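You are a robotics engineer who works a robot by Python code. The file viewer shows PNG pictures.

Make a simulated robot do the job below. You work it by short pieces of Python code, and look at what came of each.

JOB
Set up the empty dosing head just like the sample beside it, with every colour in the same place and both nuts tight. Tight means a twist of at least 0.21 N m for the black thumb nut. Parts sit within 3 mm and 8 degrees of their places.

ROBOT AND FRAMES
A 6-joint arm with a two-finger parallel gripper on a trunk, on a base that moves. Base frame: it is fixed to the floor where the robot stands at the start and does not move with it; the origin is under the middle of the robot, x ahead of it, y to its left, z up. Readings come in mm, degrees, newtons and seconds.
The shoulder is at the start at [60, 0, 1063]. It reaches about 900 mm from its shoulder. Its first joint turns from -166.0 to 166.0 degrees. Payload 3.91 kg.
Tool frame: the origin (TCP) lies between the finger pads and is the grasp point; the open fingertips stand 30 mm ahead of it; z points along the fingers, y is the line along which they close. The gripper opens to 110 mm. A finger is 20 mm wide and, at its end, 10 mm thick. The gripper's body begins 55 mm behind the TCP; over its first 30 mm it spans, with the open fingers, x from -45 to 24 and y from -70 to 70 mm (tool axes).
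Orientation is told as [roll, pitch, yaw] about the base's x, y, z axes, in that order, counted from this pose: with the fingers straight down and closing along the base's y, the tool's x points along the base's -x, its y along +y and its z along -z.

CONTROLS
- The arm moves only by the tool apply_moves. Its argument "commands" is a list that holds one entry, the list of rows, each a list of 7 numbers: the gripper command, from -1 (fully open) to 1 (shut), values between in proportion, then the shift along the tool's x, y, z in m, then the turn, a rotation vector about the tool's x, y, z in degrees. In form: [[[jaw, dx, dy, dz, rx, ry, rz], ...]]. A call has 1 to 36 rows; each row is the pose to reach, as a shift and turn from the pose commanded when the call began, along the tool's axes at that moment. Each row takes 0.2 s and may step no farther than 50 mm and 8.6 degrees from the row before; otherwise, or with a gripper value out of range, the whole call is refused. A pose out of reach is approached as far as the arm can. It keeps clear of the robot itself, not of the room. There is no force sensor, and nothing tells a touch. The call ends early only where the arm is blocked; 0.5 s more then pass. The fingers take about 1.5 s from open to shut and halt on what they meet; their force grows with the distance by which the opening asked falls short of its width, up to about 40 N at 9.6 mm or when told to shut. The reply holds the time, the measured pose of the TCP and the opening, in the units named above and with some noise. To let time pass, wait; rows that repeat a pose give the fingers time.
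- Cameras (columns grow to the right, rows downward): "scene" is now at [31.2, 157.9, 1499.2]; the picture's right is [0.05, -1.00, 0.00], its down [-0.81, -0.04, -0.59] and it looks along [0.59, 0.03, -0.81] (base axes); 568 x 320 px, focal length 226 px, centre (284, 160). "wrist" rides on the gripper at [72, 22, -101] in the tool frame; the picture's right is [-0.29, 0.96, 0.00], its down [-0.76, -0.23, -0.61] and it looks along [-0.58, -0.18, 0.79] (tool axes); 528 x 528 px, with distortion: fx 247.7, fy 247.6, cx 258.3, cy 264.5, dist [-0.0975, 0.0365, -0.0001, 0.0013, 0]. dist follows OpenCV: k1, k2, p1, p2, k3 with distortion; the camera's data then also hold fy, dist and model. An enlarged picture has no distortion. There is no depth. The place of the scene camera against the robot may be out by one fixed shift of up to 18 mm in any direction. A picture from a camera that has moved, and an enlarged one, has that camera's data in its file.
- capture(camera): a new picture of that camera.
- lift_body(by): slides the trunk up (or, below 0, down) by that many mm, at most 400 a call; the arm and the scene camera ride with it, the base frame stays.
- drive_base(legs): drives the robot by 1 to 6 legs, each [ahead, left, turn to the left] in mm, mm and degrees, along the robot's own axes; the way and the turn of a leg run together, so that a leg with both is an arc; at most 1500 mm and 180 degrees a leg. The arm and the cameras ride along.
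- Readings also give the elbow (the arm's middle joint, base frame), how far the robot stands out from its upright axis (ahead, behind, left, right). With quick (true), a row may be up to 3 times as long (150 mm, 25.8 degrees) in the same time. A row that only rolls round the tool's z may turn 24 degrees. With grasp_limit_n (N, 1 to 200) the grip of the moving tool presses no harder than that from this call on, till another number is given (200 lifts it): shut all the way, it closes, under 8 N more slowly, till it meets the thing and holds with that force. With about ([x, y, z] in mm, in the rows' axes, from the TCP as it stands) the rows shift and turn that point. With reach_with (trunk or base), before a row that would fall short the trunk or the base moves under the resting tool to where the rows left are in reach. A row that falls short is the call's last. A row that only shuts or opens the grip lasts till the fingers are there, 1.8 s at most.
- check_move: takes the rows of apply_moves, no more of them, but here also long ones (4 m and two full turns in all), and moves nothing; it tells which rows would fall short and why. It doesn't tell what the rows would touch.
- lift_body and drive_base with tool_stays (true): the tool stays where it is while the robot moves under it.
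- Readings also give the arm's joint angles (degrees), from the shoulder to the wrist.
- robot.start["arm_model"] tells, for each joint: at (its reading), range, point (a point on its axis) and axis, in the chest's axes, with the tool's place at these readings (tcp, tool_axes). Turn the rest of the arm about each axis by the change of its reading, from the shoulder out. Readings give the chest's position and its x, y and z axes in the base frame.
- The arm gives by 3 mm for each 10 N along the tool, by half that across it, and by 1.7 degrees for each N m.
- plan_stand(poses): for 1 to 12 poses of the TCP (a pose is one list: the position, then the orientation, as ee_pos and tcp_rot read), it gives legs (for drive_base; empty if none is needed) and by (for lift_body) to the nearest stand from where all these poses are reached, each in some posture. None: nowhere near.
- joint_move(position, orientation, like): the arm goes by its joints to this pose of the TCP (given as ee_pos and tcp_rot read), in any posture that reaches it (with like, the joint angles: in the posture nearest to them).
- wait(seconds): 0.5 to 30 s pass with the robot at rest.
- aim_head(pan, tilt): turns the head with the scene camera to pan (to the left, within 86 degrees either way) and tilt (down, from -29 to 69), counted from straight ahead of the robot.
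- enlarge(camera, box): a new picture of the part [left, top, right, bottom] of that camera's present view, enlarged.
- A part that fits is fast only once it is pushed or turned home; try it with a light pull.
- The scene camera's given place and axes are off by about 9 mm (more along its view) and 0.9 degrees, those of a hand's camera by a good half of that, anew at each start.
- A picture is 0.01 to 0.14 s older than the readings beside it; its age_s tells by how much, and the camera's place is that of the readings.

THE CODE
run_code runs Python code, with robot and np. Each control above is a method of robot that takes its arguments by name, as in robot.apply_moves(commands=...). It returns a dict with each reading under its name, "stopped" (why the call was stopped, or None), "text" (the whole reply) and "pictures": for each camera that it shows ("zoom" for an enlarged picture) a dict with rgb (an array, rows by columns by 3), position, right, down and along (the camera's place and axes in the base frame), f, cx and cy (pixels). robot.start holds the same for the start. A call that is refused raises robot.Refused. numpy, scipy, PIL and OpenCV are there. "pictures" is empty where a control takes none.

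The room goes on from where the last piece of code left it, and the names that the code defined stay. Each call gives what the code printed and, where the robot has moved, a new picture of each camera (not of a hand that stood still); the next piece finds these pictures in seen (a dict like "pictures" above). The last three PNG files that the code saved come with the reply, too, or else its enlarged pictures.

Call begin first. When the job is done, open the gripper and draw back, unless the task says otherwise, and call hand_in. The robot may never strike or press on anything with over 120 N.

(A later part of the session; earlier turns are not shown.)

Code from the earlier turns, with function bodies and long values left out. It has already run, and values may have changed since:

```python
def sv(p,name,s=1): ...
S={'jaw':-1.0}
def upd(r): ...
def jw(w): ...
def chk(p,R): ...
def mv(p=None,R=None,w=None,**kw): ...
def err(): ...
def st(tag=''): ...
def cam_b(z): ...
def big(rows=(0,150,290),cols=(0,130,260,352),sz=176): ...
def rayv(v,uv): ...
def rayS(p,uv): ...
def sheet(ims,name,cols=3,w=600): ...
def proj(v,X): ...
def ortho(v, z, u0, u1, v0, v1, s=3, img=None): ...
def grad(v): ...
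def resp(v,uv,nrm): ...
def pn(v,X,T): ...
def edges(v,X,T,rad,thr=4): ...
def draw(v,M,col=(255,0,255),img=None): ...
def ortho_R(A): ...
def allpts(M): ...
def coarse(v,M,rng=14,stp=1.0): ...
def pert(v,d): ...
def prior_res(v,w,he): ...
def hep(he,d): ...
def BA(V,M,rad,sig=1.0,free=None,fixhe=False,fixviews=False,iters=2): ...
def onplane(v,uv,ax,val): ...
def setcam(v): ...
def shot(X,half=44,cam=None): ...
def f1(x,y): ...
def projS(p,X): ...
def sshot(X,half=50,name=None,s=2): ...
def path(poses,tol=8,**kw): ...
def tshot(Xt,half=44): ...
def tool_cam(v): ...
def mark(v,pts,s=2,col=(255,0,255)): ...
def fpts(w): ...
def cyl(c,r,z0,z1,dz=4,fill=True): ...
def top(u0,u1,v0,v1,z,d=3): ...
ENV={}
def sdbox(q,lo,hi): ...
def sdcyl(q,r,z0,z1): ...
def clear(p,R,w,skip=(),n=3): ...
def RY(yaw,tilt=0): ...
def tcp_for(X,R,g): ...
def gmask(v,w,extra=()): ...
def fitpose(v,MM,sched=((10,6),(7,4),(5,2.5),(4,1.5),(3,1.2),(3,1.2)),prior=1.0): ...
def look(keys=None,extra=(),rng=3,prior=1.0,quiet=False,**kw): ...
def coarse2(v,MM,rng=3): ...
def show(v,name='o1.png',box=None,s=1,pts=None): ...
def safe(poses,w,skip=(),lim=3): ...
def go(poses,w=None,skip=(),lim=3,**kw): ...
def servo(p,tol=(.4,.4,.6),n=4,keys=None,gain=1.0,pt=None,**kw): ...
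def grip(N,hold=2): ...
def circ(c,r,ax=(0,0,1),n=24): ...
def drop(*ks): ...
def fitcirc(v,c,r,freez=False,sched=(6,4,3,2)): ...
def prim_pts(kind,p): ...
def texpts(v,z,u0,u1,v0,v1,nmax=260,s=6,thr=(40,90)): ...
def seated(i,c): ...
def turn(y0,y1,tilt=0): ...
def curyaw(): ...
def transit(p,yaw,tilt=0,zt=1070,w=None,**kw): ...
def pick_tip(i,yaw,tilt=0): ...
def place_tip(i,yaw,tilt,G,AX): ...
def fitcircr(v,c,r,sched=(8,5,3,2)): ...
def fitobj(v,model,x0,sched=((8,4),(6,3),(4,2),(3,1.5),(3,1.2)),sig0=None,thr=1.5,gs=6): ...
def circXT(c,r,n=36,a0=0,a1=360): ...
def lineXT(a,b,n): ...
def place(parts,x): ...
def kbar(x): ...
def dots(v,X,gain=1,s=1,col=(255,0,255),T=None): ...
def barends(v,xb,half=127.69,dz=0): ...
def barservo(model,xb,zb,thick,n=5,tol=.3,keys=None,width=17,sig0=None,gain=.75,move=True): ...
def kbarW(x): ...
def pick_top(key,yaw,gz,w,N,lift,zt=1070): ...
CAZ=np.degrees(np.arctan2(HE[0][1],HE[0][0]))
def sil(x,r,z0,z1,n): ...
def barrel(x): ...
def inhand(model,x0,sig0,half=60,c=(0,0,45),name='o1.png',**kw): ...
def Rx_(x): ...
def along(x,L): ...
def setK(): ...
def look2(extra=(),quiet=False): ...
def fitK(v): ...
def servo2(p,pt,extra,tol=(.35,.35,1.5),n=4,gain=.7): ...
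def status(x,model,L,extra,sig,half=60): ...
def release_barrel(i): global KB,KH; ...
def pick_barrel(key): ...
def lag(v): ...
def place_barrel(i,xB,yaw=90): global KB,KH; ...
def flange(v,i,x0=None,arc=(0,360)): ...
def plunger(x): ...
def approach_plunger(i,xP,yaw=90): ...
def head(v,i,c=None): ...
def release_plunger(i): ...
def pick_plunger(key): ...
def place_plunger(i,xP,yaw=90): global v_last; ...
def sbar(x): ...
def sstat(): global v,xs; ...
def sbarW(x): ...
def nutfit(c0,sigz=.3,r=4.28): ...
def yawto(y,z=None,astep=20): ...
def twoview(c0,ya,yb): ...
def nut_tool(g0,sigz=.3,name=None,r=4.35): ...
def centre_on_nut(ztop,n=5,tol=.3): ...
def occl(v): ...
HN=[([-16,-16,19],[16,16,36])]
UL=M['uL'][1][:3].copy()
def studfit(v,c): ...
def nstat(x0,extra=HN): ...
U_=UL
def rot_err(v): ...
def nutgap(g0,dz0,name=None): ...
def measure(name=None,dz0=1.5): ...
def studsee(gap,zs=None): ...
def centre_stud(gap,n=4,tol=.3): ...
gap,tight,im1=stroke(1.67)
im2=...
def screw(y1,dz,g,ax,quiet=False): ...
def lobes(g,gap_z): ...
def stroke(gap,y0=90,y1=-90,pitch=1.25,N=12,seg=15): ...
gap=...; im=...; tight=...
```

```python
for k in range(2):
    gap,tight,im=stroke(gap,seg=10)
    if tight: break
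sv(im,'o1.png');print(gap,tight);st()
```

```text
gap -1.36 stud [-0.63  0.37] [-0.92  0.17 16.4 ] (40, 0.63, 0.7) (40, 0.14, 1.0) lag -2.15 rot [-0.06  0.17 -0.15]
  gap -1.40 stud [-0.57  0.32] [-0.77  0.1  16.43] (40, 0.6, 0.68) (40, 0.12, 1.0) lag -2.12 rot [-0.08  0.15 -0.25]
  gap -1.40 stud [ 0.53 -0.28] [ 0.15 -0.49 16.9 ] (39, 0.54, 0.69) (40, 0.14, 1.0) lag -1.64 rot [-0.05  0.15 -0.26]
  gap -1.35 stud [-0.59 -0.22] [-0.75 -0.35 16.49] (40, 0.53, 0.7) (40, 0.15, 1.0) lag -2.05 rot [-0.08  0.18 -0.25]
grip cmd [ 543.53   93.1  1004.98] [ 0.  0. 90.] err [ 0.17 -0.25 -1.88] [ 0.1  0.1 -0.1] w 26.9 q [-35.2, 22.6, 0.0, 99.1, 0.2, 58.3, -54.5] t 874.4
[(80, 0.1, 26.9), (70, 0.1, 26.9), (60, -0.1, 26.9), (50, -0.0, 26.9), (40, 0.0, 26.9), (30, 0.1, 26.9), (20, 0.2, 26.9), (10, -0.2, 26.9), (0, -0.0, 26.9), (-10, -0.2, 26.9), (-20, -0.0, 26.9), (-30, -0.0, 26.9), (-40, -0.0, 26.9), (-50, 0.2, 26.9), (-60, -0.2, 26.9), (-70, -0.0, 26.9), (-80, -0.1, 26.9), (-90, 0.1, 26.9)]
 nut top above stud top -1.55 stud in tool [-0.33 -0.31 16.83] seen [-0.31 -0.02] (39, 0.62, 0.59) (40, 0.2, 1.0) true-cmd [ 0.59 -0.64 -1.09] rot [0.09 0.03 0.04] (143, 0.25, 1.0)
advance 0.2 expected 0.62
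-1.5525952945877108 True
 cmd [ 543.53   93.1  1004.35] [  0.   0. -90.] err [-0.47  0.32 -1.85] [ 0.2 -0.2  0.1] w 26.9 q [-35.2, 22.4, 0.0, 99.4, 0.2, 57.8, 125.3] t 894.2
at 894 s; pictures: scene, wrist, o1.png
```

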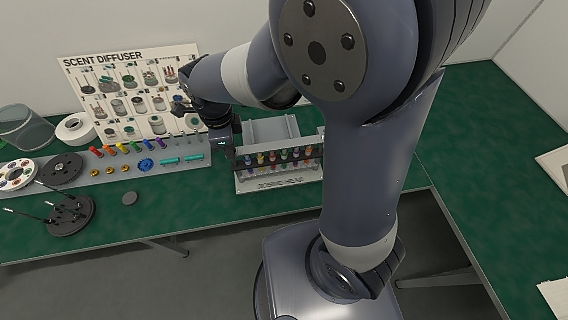

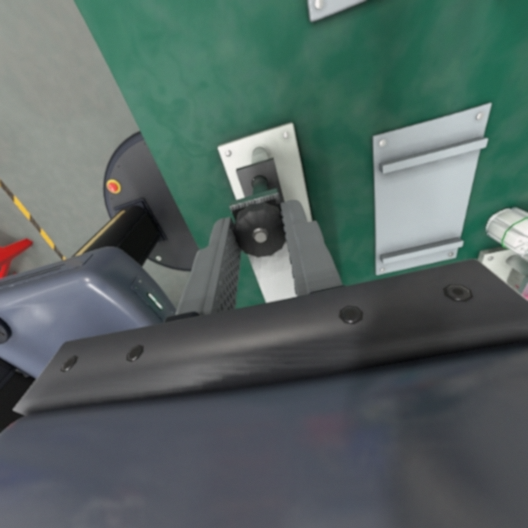

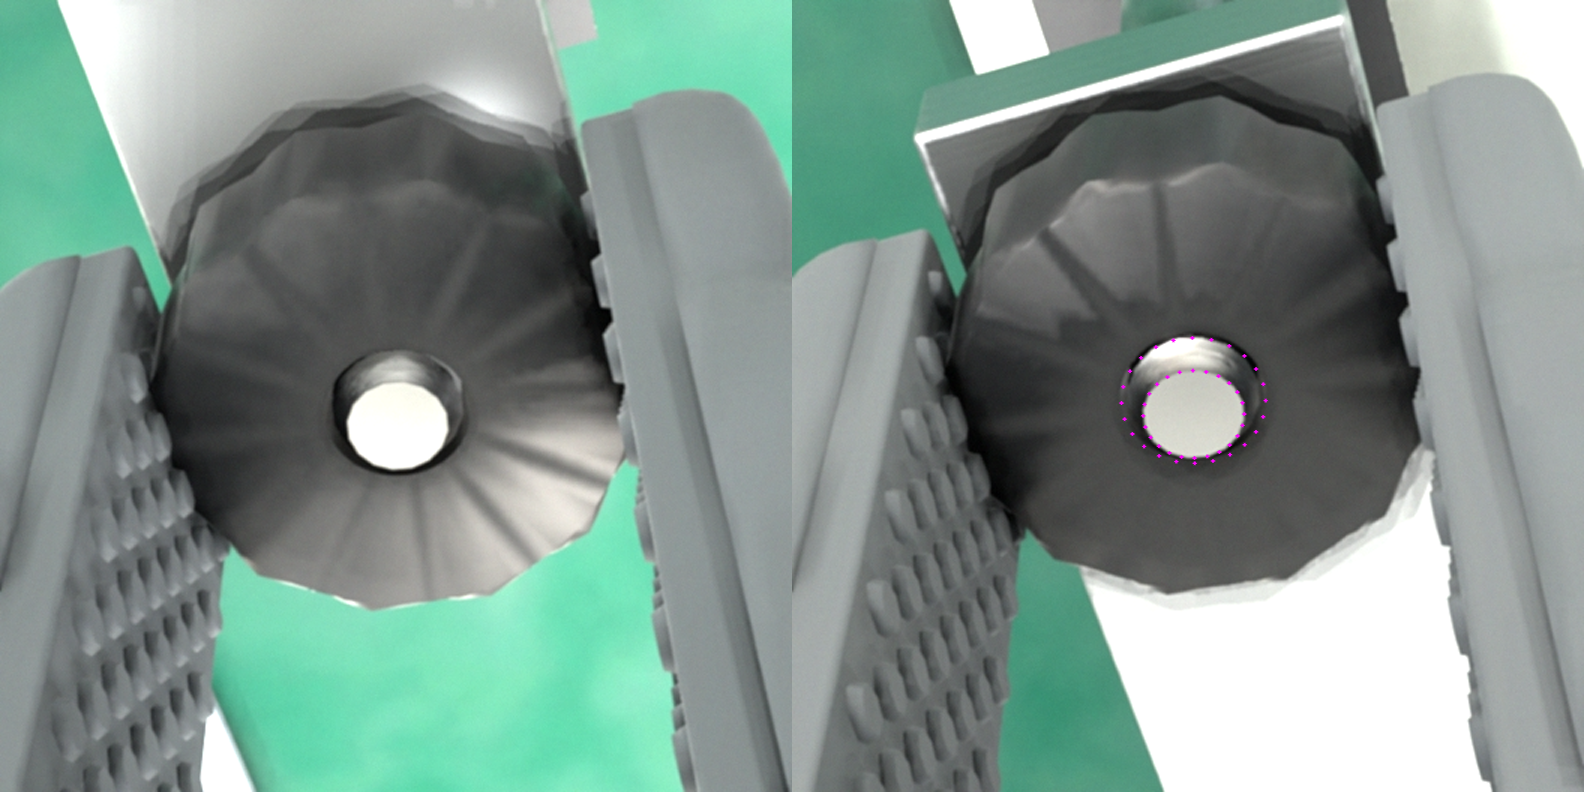

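```python
def stroke(gap,y0=90,y1=-90,pitch=1.25,N=12,seg=10):
    if S['w']<35: mv(w=42,hold=3)
    yawto(y0)
    zt=U_[2]+gap+21
    if abs(S['c'][2]-zt)>.5: mv([*S['c'][:2],zt],hold=2)
    g0,e,v,im=centre_stud(max(gap,-1.4),n=3,tol=.45);grip(N);ax=S['c'][:2].copy();tight=False;L=[]
    im0=dots(tool_cam(tshot([0,0,20],44)),np.zeros((0,3)),2,1.5)
    for y in np.arange(y0-seg,y1-.1,-seg):
        e,a=screw(y,-pitch*seg/360,[0,0],ax,True);L.append((int(y),float(a[2]),S['w']))
        if a[2]>.55 or S['w']>L[0][2]+.6: tight=True;break
    print(L)
    v=look2(HN,True);print('rot',rot_err(v),'true-cmd',(v['pt']-S['c']).round(2),v['fit'])
    im2=dots(tool_cam(tshot([0,0,20],44)),np.zeros((0,3)),2,1.5)
    return gap-pitch*(y0-S['yaw'])/360,tight,np.hstack([im0,im2])
gap=-2.05
gap,tight,im=stroke(gap);sv(im,'o1.png');print(gap,tight);st()
```

```text
gap -1.49 stud [0.49 0.44] [ 0.51  0.53 16.89] (40, 0.92, 0.53) (40, 0.21, 1.0) lag -2.06 rot [ 0.04  0.06 -0.13]
  gap -1.47 stud [-0.46  0.5 ] [-0.34  0.47 17.16] (40, 0.88, 0.57) (40, 0.25, 1.0) lag -1.79 rot [-0.02  0.03 -0.12]
  gap -1.46 stud [-0.38 -0.3 ] [-0.2  -0.31 17.61] (40, 0.81, 0.6) (40, 0.3, 1.0) lag -1.34 rot [-0.05  0.03 -0.13]
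grip cmd [ 542.92   93.08 1005.38] [ 0.  0. 90.] err [ 1.03 -0.11 -1.38] [ 0.1  0.  -0. ] w 27.1 q [-35.3, 22.5, 0.0, 99.0, 0.0, 58.4, -54.4] t 902.3
[(80, 0.0, 27.1), (70, -0.1, 27.1), (60, -0.0, 27.1), (50, -0.3, 27.1), (40, -0.2, 27.1), (30, 0.0, 27.1), (20, -0.1, 27.1), (10, 0.1, 27.1), (0, 0.1, 27.1), (-10, 0.0, 27.1), (-20, -0.1, 27.1), (-30, -0.0, 27.1), (-40, -0.0, 27.1), (-50, 0.1, 27.1), (-60, 0.1, 27.1), (-70, 0.2, 27.2), (-80, 0.3, 27.2), (-90, 0.2, 27.5)]
rot [0.01 0.01 0.04] true-cmd [ 0.81 -0.92 -0.9 ] (167, 0.2, 1.0)
-2.675 False
 cmd [ 542.92   93.08 1004.76] [  0.   0. -90.] err [ 1.01  0.11 -1.26] [0.1 0.2 0.2] w 27.5 q [-35.3, 22.4, 0.0, 99.2, 0.1, 58.2, 125.5] t 922.1
at 922 s; pictures: scene, wrist, o1.png
```

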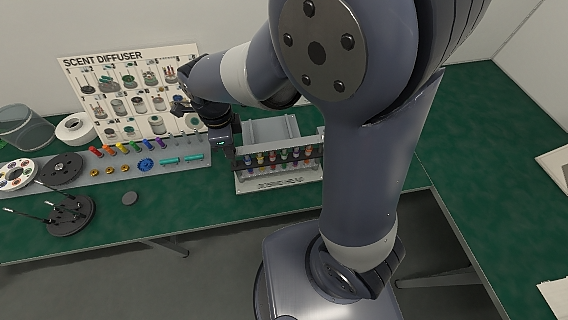

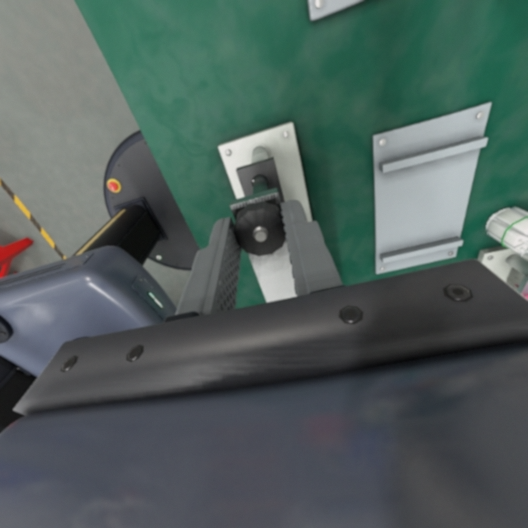

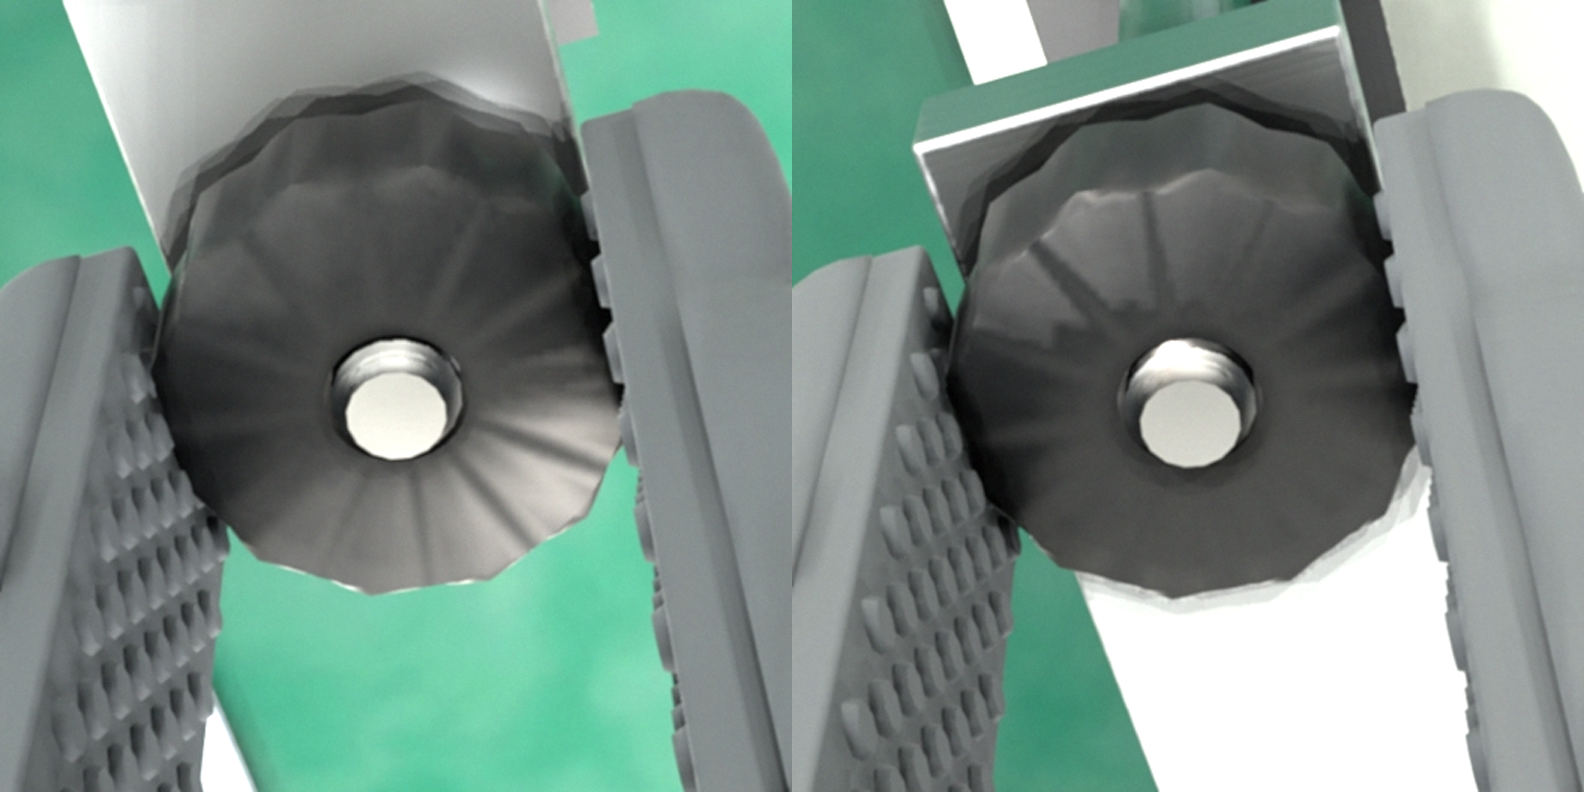

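```python
import inspect
def twist(n=6):
    a=[]
    for i in range(n):
        upd(robot.wait(seconds=0.5));a.append(err()[1][2])
    return float(np.mean(a)),float(np.std(a))
def tw2(n=6):
    a,s=twist(n);v=look2(HN,True)
    print(f"yaw {S['yaw']:.1f} read lag {a:.2f}+-{s:.2f} cam rot",rot_err(v),'true-cmd',(v['pt']-S['c']).round(2),'w',S['w'],'q6',S['q'][-1],v['fit']);return a,v
tw2()
ims=[dots(tool_cam(tshot([0,0,20],44)),np.zeros((0,3)),2,1.5)]
grip(35,hold=4)
tw2()
ims.append(dots(tool_cam(tshot([0,0,20],44)),np.zeros((0,3)),2,1.5))
sv(np.hstack(ims),'o1.png')
```

```text
yaw -90.0 read lag -0.10+-0.14 cam rot [ 0.02  0.   -0.13] true-cmd [ 0.74 -1.02 -0.86] w 27.5 q6 125.7 (167, 0.19, 1.0)
grip cmd [ 542.92   93.08 1004.76] [  0.   0. -90.] err [ 0.98  0.02 -1.26] [ 0.3 -0.3 -0.2] w 27.2 q [-35.3, 22.4, 0.0, 99.3, 0.1, 58.0, 125.7] t 926.2
yaw -90.0 read lag -0.30+-0.00 cam rot [ 0.07 -0.08 -0.21] true-cmd [ 0.94 -0.96 -0.6 ] w 27.2 q6 125.8 (167, 0.26, 0.97)
at 929 s; pictures: scene, wrist, o1.png
```

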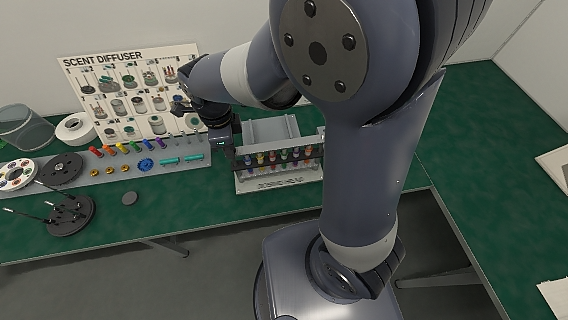

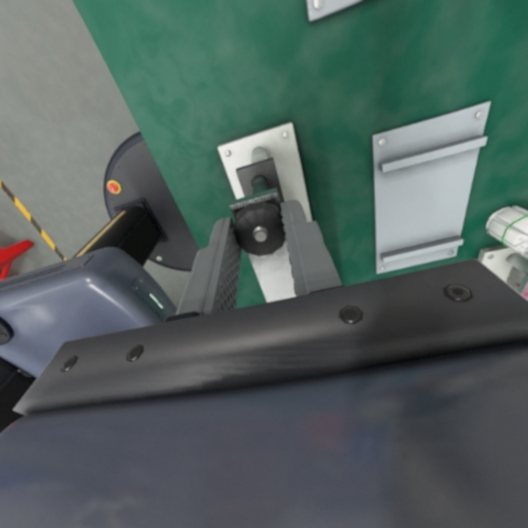

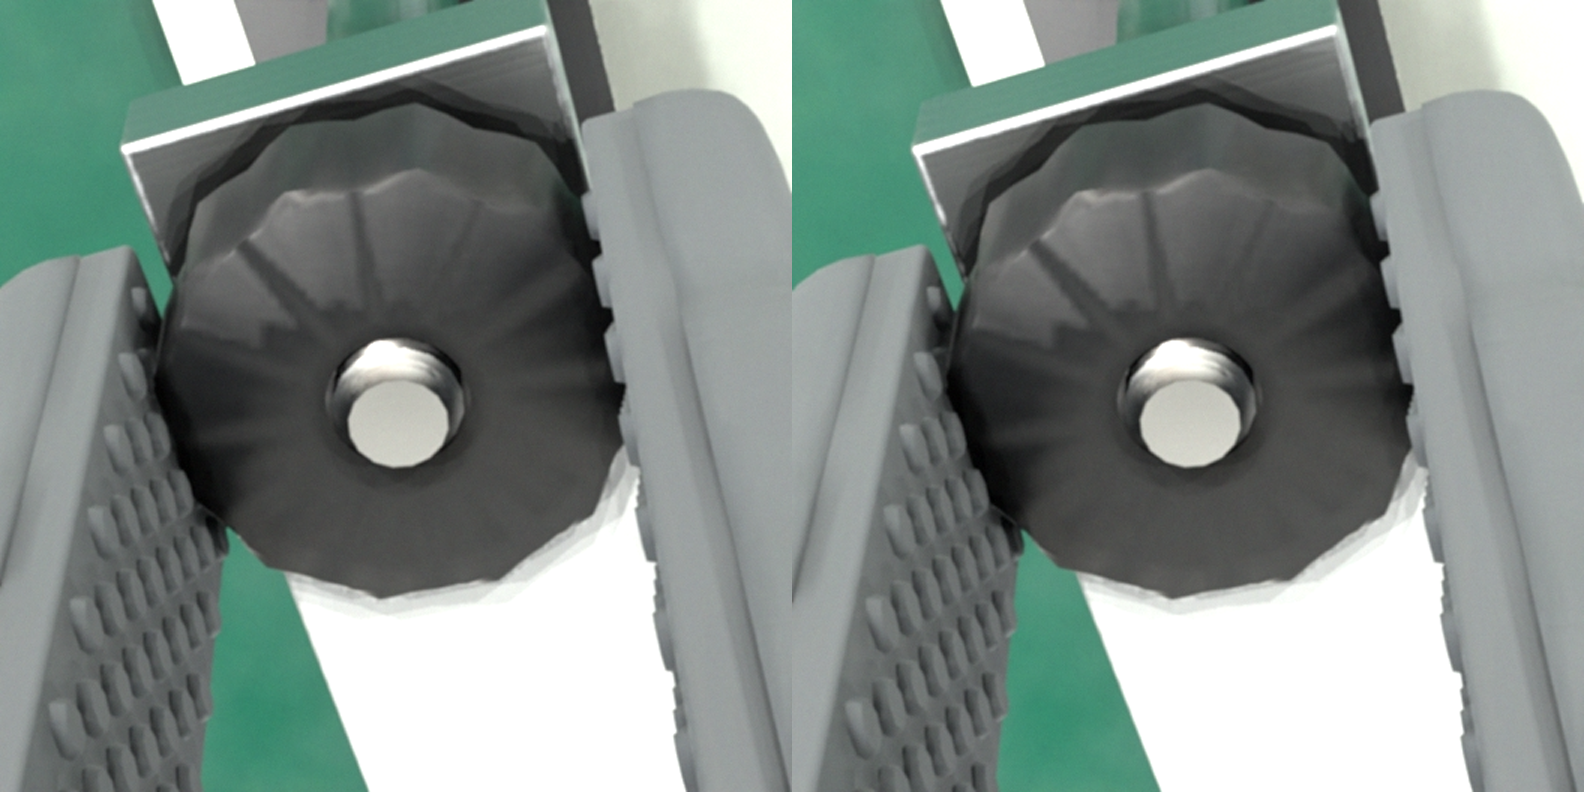

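```python
ax=S['c'][:2].copy();ims=[]
for y in(-95,-100,-105,-110,-115,-120):
    screw(y,-1.25*5/360,[0,0],ax,True)
    a,v=tw2(1)
    ims.append(dots(tool_cam(tshot([0,0,20],44)),np.zeros((0,3)),1,1.5))
    if rot_err(v)[2]>.75: break
sv(np.hstack([ims[0],ims[len(ims)//2],ims[-1]]),'o1.png')
```

```text
yaw -95.0 read lag 0.20+-0.00 cam rot [ 0.09 -0.12  0.13] true-cmd [ 1.16 -0.63 -0.65] w 27.2 q6 130.3 (172, 0.3, 0.99)
yaw -100.0 read lag 0.00+-0.00 cam rot [ 0.09 -0.14 -0.06] true-cmd [ 1.11 -0.92 -0.45] w 27.2 q6 135.6 (178, 0.25, 0.98)
yaw -105.0 read lag 0.20+-0.00 cam rot [ 0.01 -0.1   0.16] true-cmd [ 0.99 -0.86 -0.48] w 27.2 q6 140.4 (179, 0.28, 0.98)
yaw -110.0 read lag 0.20+-0.00 cam rot [-0.06 -0.05  0.1 ] true-cmd [ 0.84 -1.06 -0.36] w 27.2 q6 145.6 (179, 0.25, 0.97)
yaw -115.0 read lag 0.00+-0.00 cam rot [-0.05 -0.1  -0.01] true-cmd [ 0.96 -1.15 -0.06] w 27.2 q6 150.9 (164, 0.26, 0.95)
yaw -120.0 read lag 0.40+-0.00 cam rot [-0.04 -0.05  0.16] true-cmd [ 0.74 -0.79 -0.1 ] w 27.2 q6 155.4 (157, 0.33, 0.87)
at 938 s; pictures: scene, wrist
```

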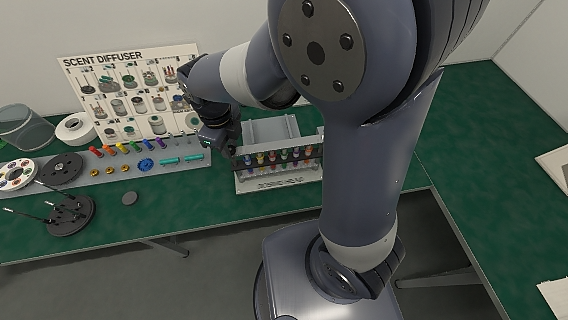

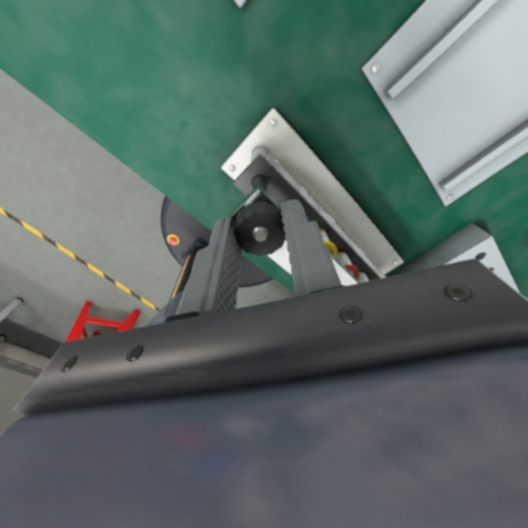

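```python
print([i.shape for i in ims])
sv(np.hstack([ims[0],ims[len(ims)//2],ims[-1]]),'o2.png')
```

```text
[(792, 792, 3), (792, 792, 3), (792, 792, 3), (792, 792, 3), (792, 792, 3), (792, 792, 3)]
at 938 s; pictures: none, as the robot has not moved
```

View o2.png

```text
The path o2.png is not an absolute path, it should start with `/`. Maybe you meant /o2.png?
```

```python
sv(np.clip(np.hstack([ims[0],ims[-1]]).astype(float)*2,0,255).astype(np.uint8),'o3.png')
```

```text
at 938 s; pictures: o3.png
```

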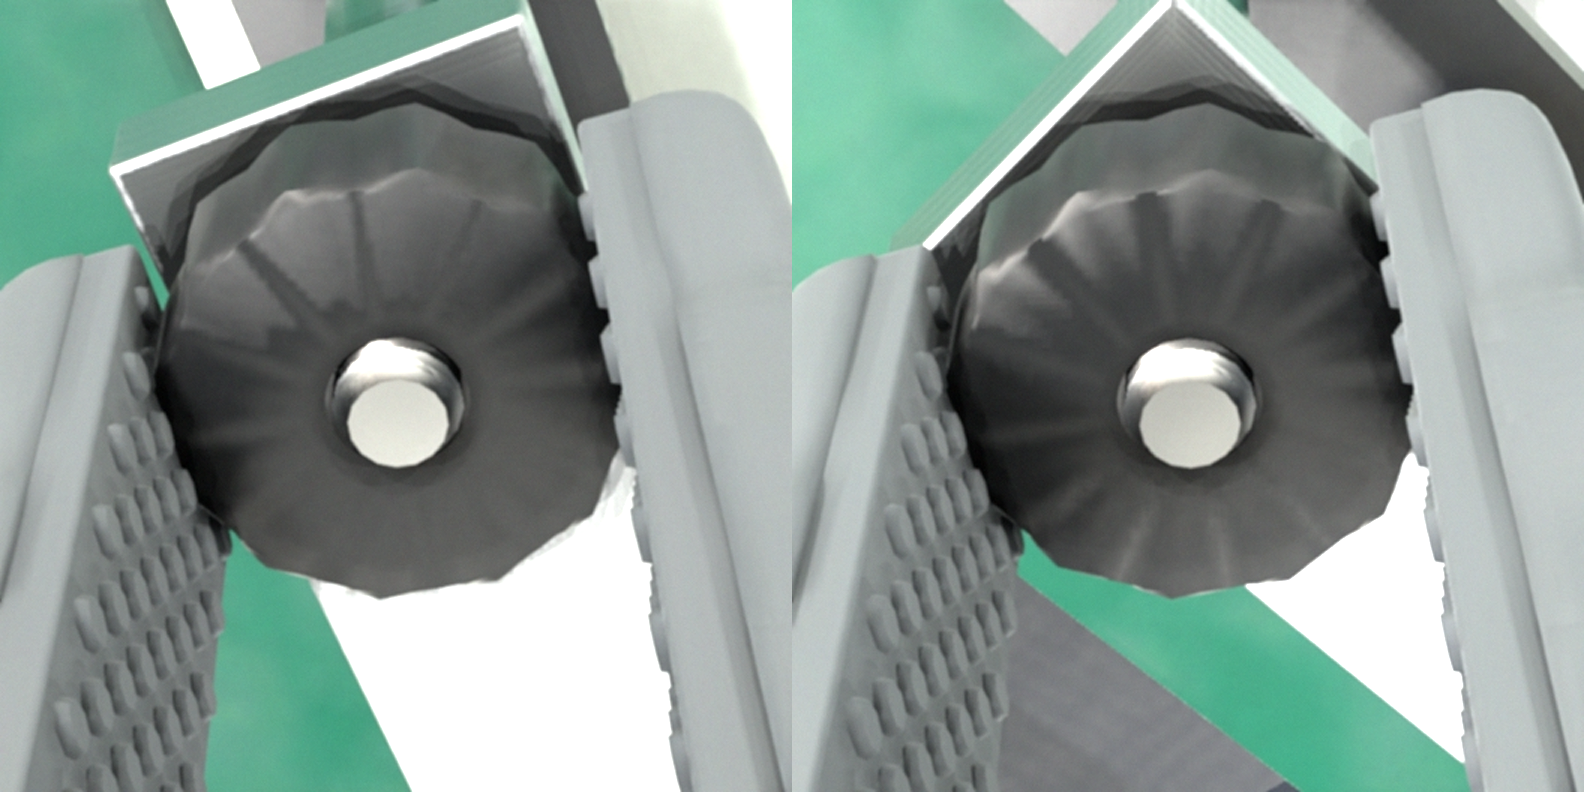

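```python
gap-=1.25*30/360
mv(w=42,hold=3);tw2(1)
yawto(60);tw2(1)
g0,e,v,im=centre_stud(-1.4,n=3,tol=.4)
tw2(1)
grip(35,hold=4);tw2(1)
ax=S['c'][:2].copy();ims=[dots(tool_cam(tshot([0,0,20],44)),np.zeros((0,3)),2,1.5)]
for y in range(55,-1,-5):
    screw(y,-1.25*5/360,[0,0],ax,True)
    a,v=tw2(1)
    if rot_err(v)[2]>.7 or S['w']>27.9: break
ims.append(dots(tool_cam(tshot([0,0,20],44)),np.zeros((0,3)),2,1.5))
sv(np.hstack(ims),'o1.png')
```

```text
yaw -120.0 read lag -0.10+-0.00 cam rot [-0.15  0.02 -0.18] true-cmd [-0.4  -2.02  0.2 ] w 42.0 q6 156.0 (163, 0.26, 0.87)
yaw 60.0 read lag 0.00+-0.00 cam rot [-0.06 -0.05 -0.11] true-cmd [ 0.97 -1.05 -1.34] w 42.0 q6 -24.3 (348, 0.19, 0.99)
  gap -1.41 stud [-0.42  0.05] [-0.09  0.17 16.88] (40, 1.0, 0.5) (40, 0.18, 1.0) lag -1.34 rot [-0.06 -0.05 -0.11]
  gap -1.41 stud [-0.44  0.04] [-0.05  0.15 16.87] (40, 1.04, 0.47) (40, 0.19, 1.0) lag -1.35 rot [-0.07 -0.04 -0.14]
  gap -1.40 stud [ 0.18 -1.02] [ 0.54 -0.84 17.43] (40, 1.07, 0.47) (40, 0.18, 1.0) lag -0.79 rot [-0.06 -0.04 -0.15]
  gap -1.37 stud [0.68 0.18] [ 0.82  0.2  17.76] (40, 1.18, 0.42) (40, 0.27, 1.0) lag -0.46 rot [-0.06 -0.07 -0.14]
yaw 60.0 read lag 0.00+-0.00 cam rot [-0.06 -0.08 -0.14] true-cmd [ 0.7  -0.37 -0.49] w 42.0 q6 -24.2 (348, 0.17, 1.0)
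grip cmd [ 543.66   93.16 1004.65] [ 0.  0. 60.] err [ 0.51 -0.17  0.25] [-0.26  0.15 -0.  ] w 26.9 q [-35.4, 22.7, 0.0, 98.9, -0.1, 58.6, -24.3] t 947.0
yaw 60.0 read lag 0.00+-0.00 cam rot [-0.08  0.07 -0.05] true-cmd [ 0.45 -0.55 -0.86] w 26.9 q6 -24.3 (348, 0.21, 1.0)
yaw 55.0 read lag 0.10+-0.00 cam rot [-0.07  0.06 -0.01] true-cmd [ 0.52 -0.58 -0.87] w 26.9 q6 -19.5 (368, 0.19, 0.99)
yaw 50.0 read lag 0.10+-0.00 cam rot [-0.05  0.12  0.11] true-cmd [ 0.56 -0.59 -0.96] w 26.9 q6 -14.6 (404, 0.18, 0.98)
yaw 45.0 read lag 0.30+-0.00 cam rot [-0.03  0.15  0.15] true-cmd [ 0.61 -0.54 -1.03] w 26.9 q6 -9.8 (429, 0.17, 0.95)
yaw 40.0 read lag 0.30+-0.00 cam rot [0.01 0.14 0.22] true-cmd [ 0.67 -0.56 -1.06] w 26.9 q6 -4.9 (417, 0.18, 0.94)
yaw 35.0 read lag 0.40+-0.00 cam rot [-0.    0.11  0.34] true-cmd [ 0.74 -0.57 -0.9 ] w 26.9 q6 0.0 (382, 0.17, 0.94)
yaw 30.0 read lag 0.40+-0.00 cam rot [-0.    0.12  0.29] true-cmd [ 0.67 -0.62 -0.86] w 26.9 q6 5.0 (380, 0.16, 0.93)
yaw 25.0 read lag 0.20+-0.00 cam rot [-0.05  0.03  0.16] true-cmd [ 0.65 -0.72 -0.62] w 26.9 q6 10.4 (376, 0.16, 0.92)
yaw 20.0 read lag 0.40+-0.00 cam rot [-0.12 -0.02  0.27] true-cmd [ 0.78 -0.97 -0.2 ] w 26.9 q6 15.4 (370, 0.17, 0.93)
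yaw 15.0 read lag 0.70+-0.00 cam rot [-0.06  0.07  0.44] true-cmd [ 0.84 -0.89 -0.48] w 26.9 q6 20.0 (369, 0.19, 0.93)
yaw 10.0 read lag 0.70+-0.00 cam rot [-0.04  0.11  0.53] true-cmd [ 0.76 -0.91 -0.54] w 26.9 q6 24.8 (364, 0.21, 0.94)
yaw 5.0 read lag 0.60+-0.00 cam rot [0.02 0.1  0.44] true-cmd [ 0.6  -0.68 -0.86] w 26.9 q6 29.8 (364, 0.22, 0.93)
yaw 0.0 read lag 0.70+-0.00 cam rot [0.02 0.05 0.46] true-cmd [ 0.47 -0.51 -0.72] w 26.9 q6 34.6 (347, 0.28, 0.93)
at 964 s; pictures: scene, wrist, o1.png
```

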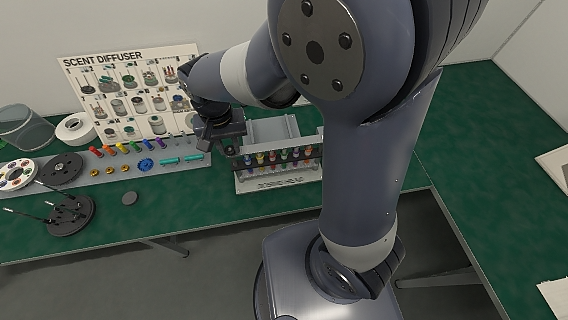

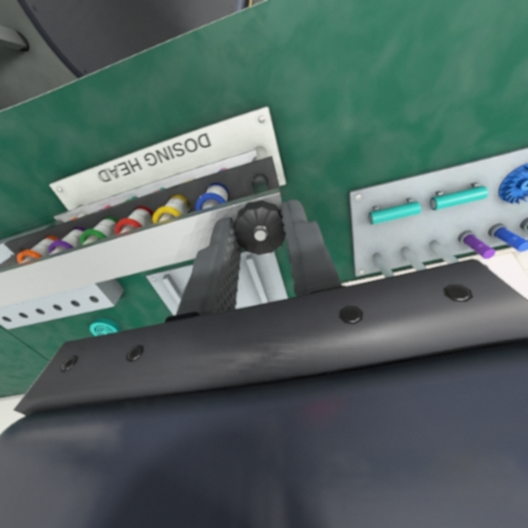

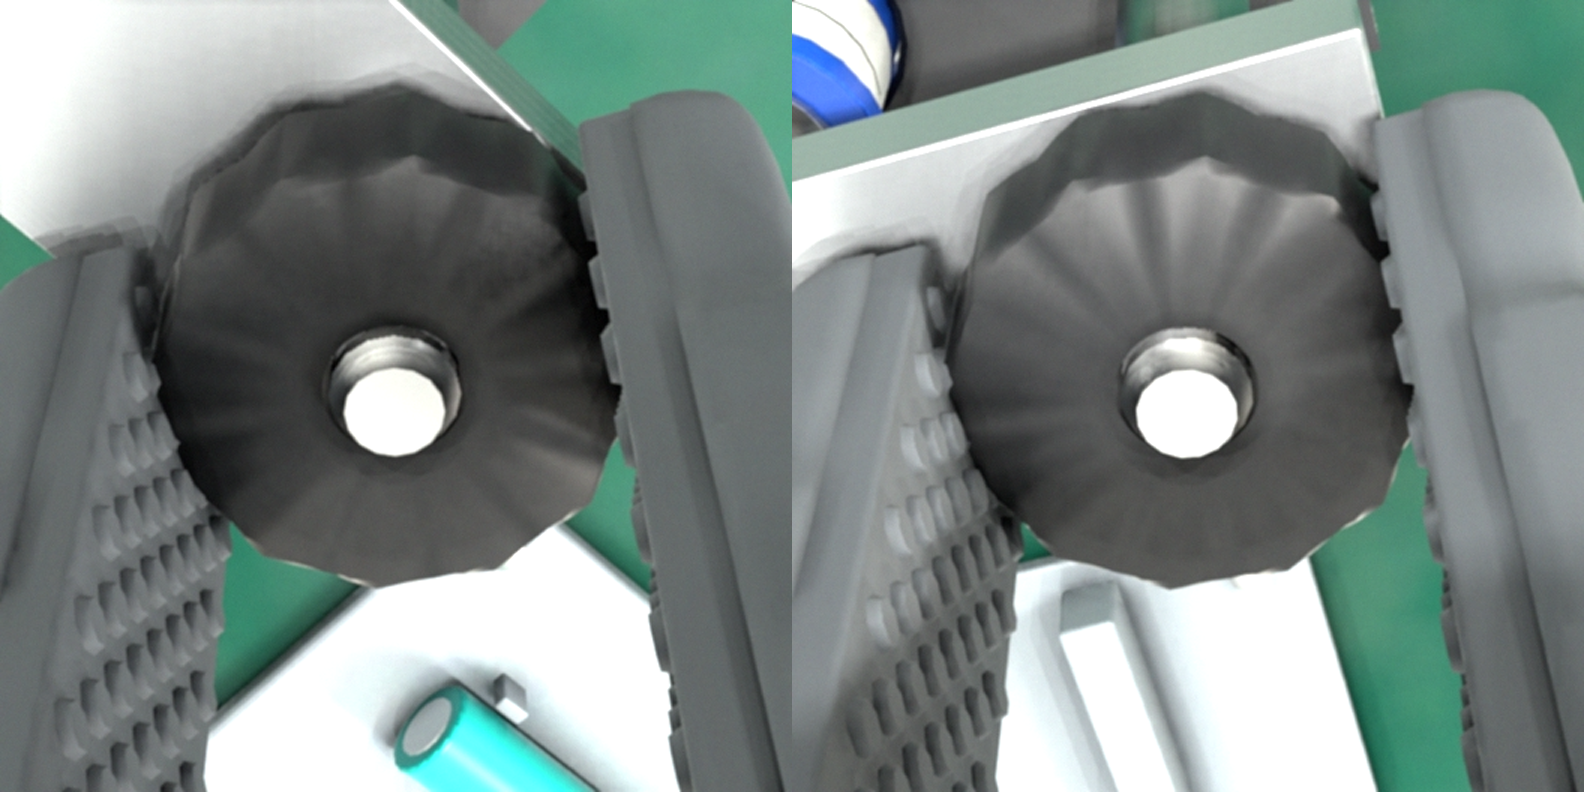

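```python
for y in range(-5,-31,-5):
    screw(y,-1.25*5/360,[0,0],ax,True)
    a,v=tw2(1)
    if rot_err(v)[2]>.8 or S['w']>27.9: break
ims.append(dots(tool_cam(tshot([0,0,20],44)),np.zeros((0,3)),2,1.5))
sv(np.hstack(ims[-2:]),'o1.png')
```

```text
yaw -5.0 read lag 0.30+-0.00 cam rot [ 0.11 -0.08  0.23] true-cmd [ 0.78 -0.82 -0.89] w 27.0 q6 40.0 (353, 0.21, 0.91)
yaw -10.0 read lag 0.50+-0.00 cam rot [ 0.13 -0.08  0.38] true-cmd [ 0.84 -0.9  -0.83] w 27.0 q6 44.9 (384, 0.24, 0.91)
yaw -15.0 read lag 0.70+-0.00 cam rot [ 0.1  -0.06  0.45] true-cmd [ 0.92 -0.92 -0.63] w 27.0 q6 49.8 (354, 0.26, 0.92)
yaw -20.0 read lag 0.40+-0.00 cam rot [ 0.07 -0.1   0.25] true-cmd [ 0.99 -0.74 -0.74] w 27.1 q6 55.0 (309, 0.28, 0.93)
yaw -25.0 read lag 0.70+-0.00 cam rot [-0.07 -0.12  0.37] true-cmd [ 1.33 -1.04 -0.19] w 27.6 q6 60.1 (299, 0.28, 0.94)
yaw -30.0 read lag 0.60+-0.00 cam rot [-0.14 -0.06  0.38] true-cmd [ 0.99 -1.34  0.07] w 28.3 q6 65.0 (301, 0.29, 0.94)
at 973 s; pictures: scene, wrist, o1.png
```

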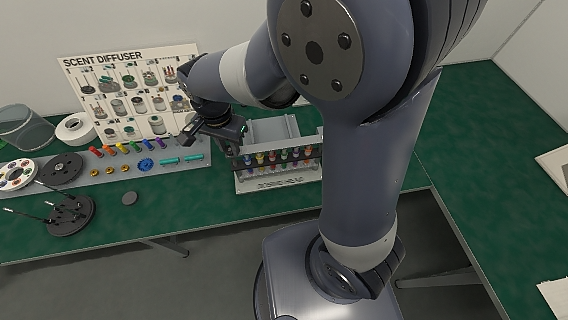

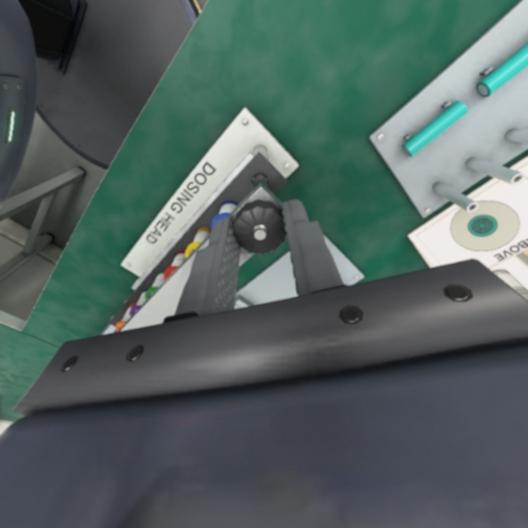

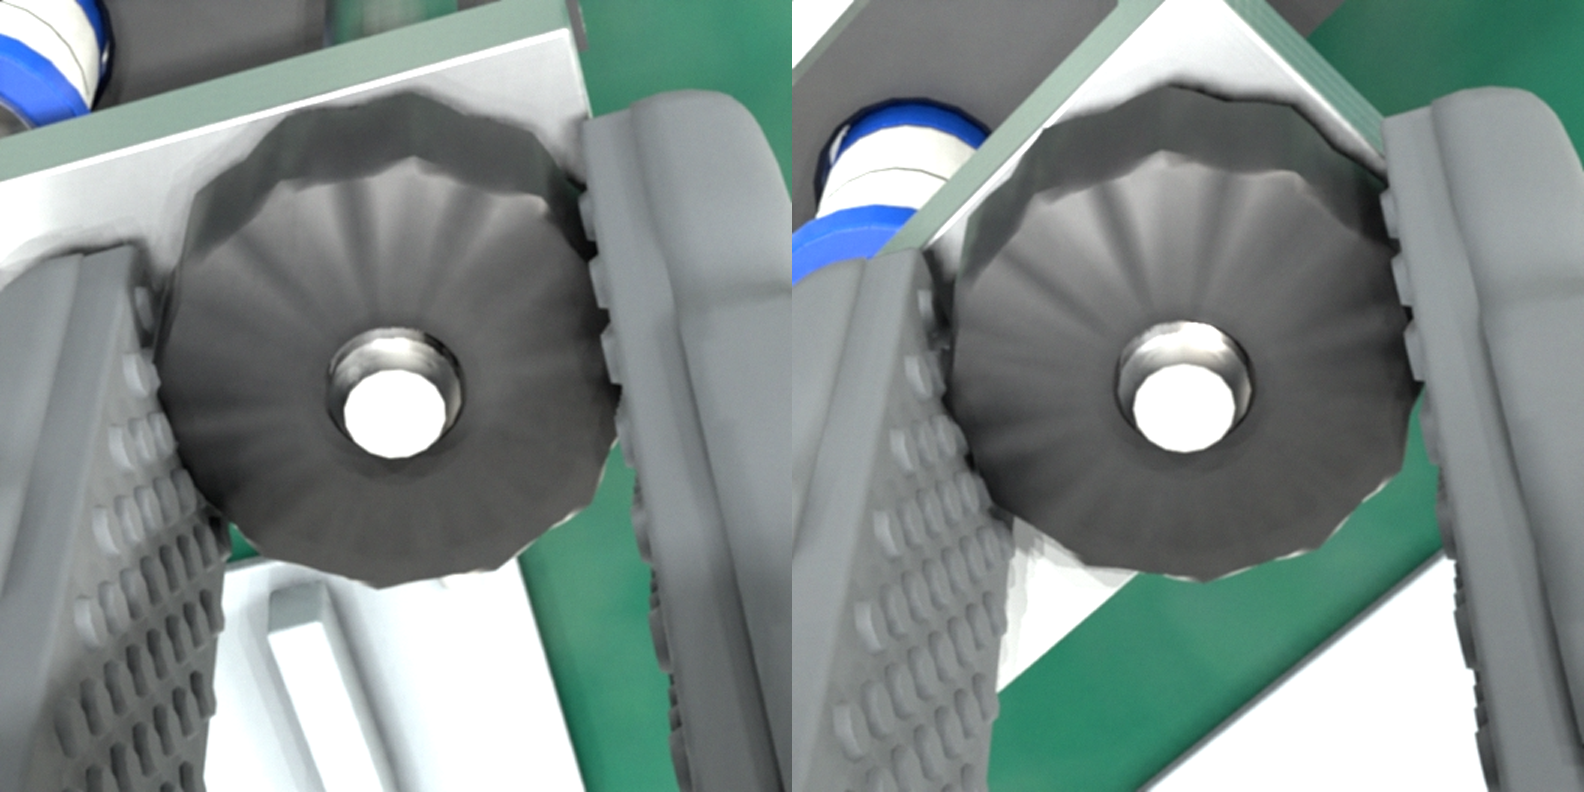

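```python
mv(w=42,hold=3);tw2(1)
yawto(69);tw2(1)
v=look2(HN,True);gs_=(U_-v['pt'])@v['Rt'];print(gs_.round(2))
if np.abs(gs_[:2]).max()>.6:
    mv(S['c']+.5*(S['Rc']@[gs_[0],gs_[1],0]),hold=2);v=look2(HN,True);print(((U_-v['pt'])@v['Rt']).round(2))
tw2(1)
grip(200,hold=4);tw2(1)
ax=S['c'][:2].copy();ims=[dots(tool_cam(tshot([0,0,20],44)),np.zeros((0,3)),2,1.5)];w0=S['w']
for y in range(66,29,-3):
    screw(y,0,[0,0],ax,True)
    a,v=tw2(1)
    if rot_err(v)[2]>1.0 or S['w']>w0+1.0: break
ims.append(dots(tool_cam(tshot([0,0,20],44)),np.zeros((0,3)),2,1.5))
sv(np.hstack(ims),'o1.png')
```

```text
yaw -30.0 read lag 0.10+-0.00 cam rot [-0.13 -0.05  0.04] true-cmd [ 0.92 -0.69  0.31] w 42.4 q6 65.7 (305, 0.21, 1.0)
yaw 69.0 read lag -0.30+-0.00 cam rot [-0.11  0.05 -0.29] true-cmd [ 0.51 -0.98 -0.7 ] w 42.4 q6 -33.2 (315, 0.21, 0.99)
[ 0.12  0.34 17.21]
yaw 69.0 read lag -0.30+-0.00 cam rot [-0.11  0.04 -0.32] true-cmd [ 0.48 -0.97 -0.71] w 42.4 q6 -33.2 (315, 0.2, 0.99)
grip cmd [ 543.66   93.16 1004.34] [ 0.  0. 69.] err [ 0.28 -0.5  -2.64] [-0.02  0.22  0.1 ] w 27.2 q [-35.3, 22.8, 0.0, 98.9, 0.1, 58.5, -33.6] t 978.9
yaw 69.0 read lag 0.10+-0.00 cam rot [0.05 0.16 0.02] true-cmd [ 0.36 -0.11 -1.53] w 27.2 q6 -33.6 (310, 0.21, 1.0)
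yaw 66.0 read lag 0.80+-0.00 cam rot [0.07 0.22 0.58] true-cmd [ 0.51 -0.11 -1.51] w 27.2 q6 -31.3 (317, 0.24, 1.0)
yaw 63.0 read lag 0.60+-0.00 cam rot [0.08 0.13 0.49] true-cmd [ 0.73 -0.02 -1.39] w 27.2 q6 -28.1 (322, 0.2, 1.0)
yaw 60.0 read lag 0.80+-0.00 cam rot [0.08 0.17 0.68] true-cmd [ 0.75 -0.13 -1.43] w 26.9 q6 -25.4 (341, 0.21, 1.0)
yaw 57.0 read lag 1.20+-0.00 cam rot [0.03 0.06 0.43] true-cmd [ 1.04 -0.19 -1.37] w 27.4 q6 -22.8 (276, 0.64, 0.65)
yaw 54.0 read lag 0.80+-0.00 cam rot [0.05 0.26 0.7 ] true-cmd [ 0.46 -0.72 -1.47] w 27.8 q6 -19.5 (372, 0.19, 0.99)
yaw 51.0 read lag 0.90+-0.00 cam rot [-0.03  0.15  0.74] true-cmd [ 0.69 -0.71 -1.06] w 27.8 q6 -16.3 (391, 0.21, 0.99)
yaw 48.0 read lag 1.20+-0.00 cam rot [-0.1  -0.06  0.25] true-cmd [ 1.4  -1.26 -0.68] w 28.4 q6 -13.6 (312, 0.92, 0.52)
at 990 s; pictures: scene, wrist, o1.png
```

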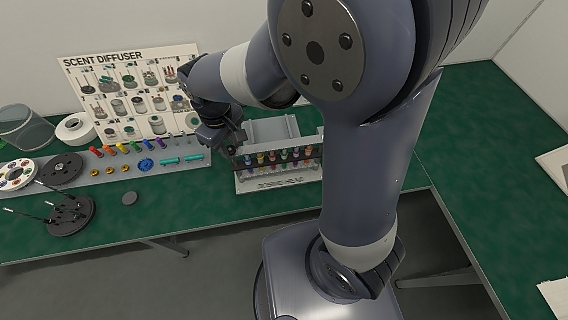

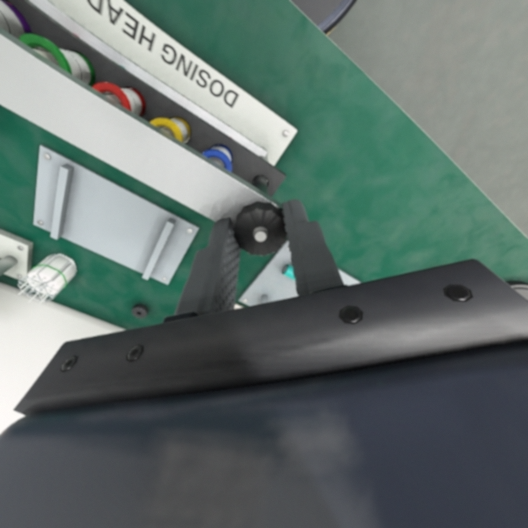

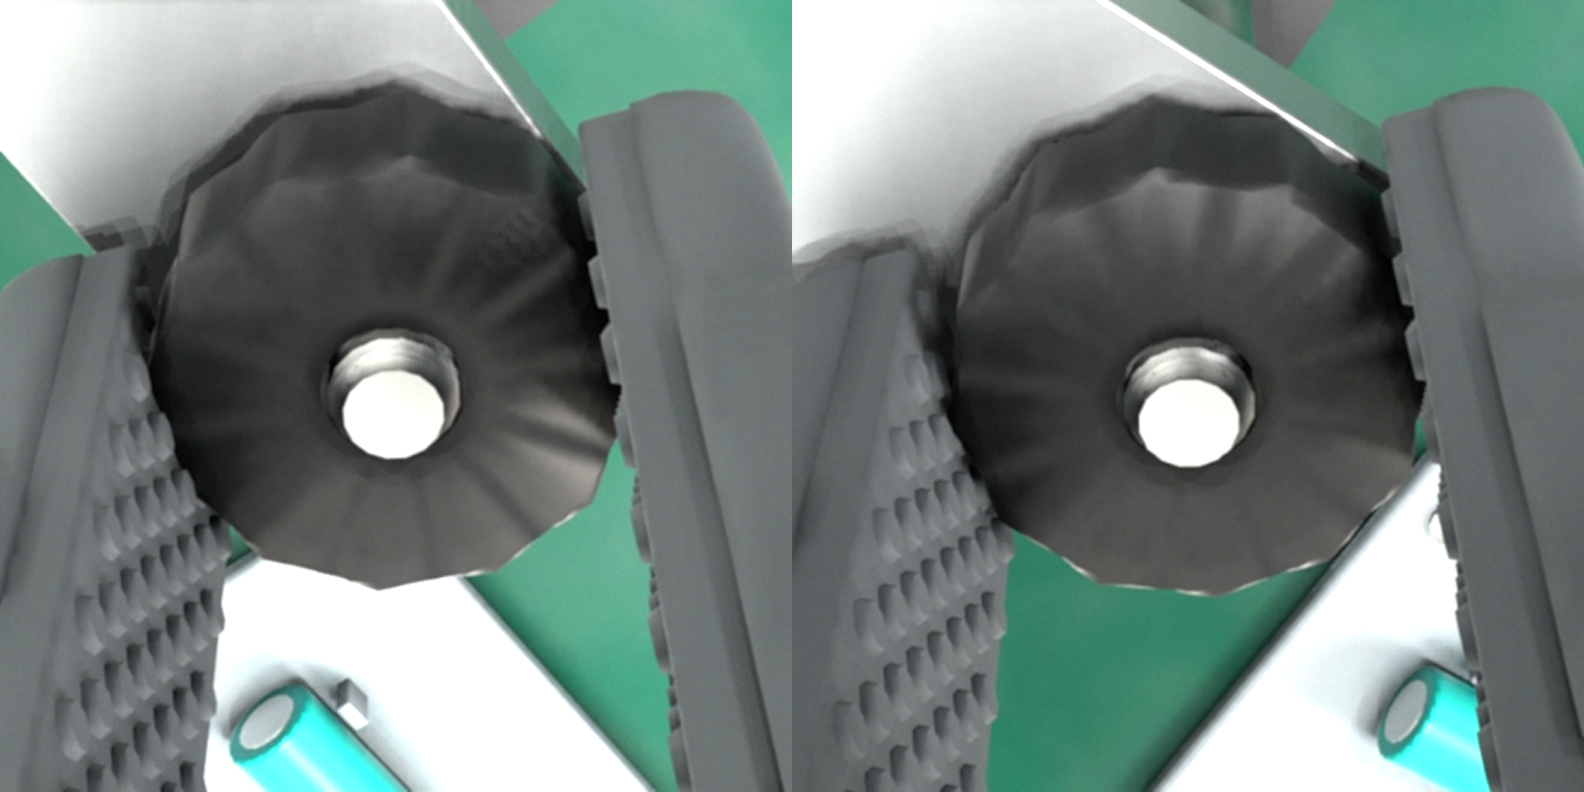

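```python
mv(w=44,hold=3);tw2(1)
mv([*S['c'][:2],1070],hold=2);st()
yawto(0)
print(np.round(ENV.shape) if hasattr(ENV,'shape') else type(ENV))
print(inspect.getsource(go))
for yaw in(0,90,-90,180):
    print(yaw,chk([885,60,813],RY(yaw))[-700:]);print()
z=sshot([885,60,790],50,'o2.png')
```

```text
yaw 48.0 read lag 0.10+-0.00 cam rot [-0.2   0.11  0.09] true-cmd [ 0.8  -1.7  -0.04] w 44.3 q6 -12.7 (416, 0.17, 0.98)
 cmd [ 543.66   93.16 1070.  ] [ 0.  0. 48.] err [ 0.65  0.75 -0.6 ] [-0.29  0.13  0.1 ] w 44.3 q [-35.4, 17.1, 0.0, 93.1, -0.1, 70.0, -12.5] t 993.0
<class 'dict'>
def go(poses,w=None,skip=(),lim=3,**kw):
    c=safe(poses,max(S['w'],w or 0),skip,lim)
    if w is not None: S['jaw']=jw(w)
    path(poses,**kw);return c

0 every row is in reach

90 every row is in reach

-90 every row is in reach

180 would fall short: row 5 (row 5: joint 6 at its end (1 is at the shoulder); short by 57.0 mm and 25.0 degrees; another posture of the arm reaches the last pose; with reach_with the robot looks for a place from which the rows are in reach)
at 994 s; pictures: scene, wrist, o2.png
```

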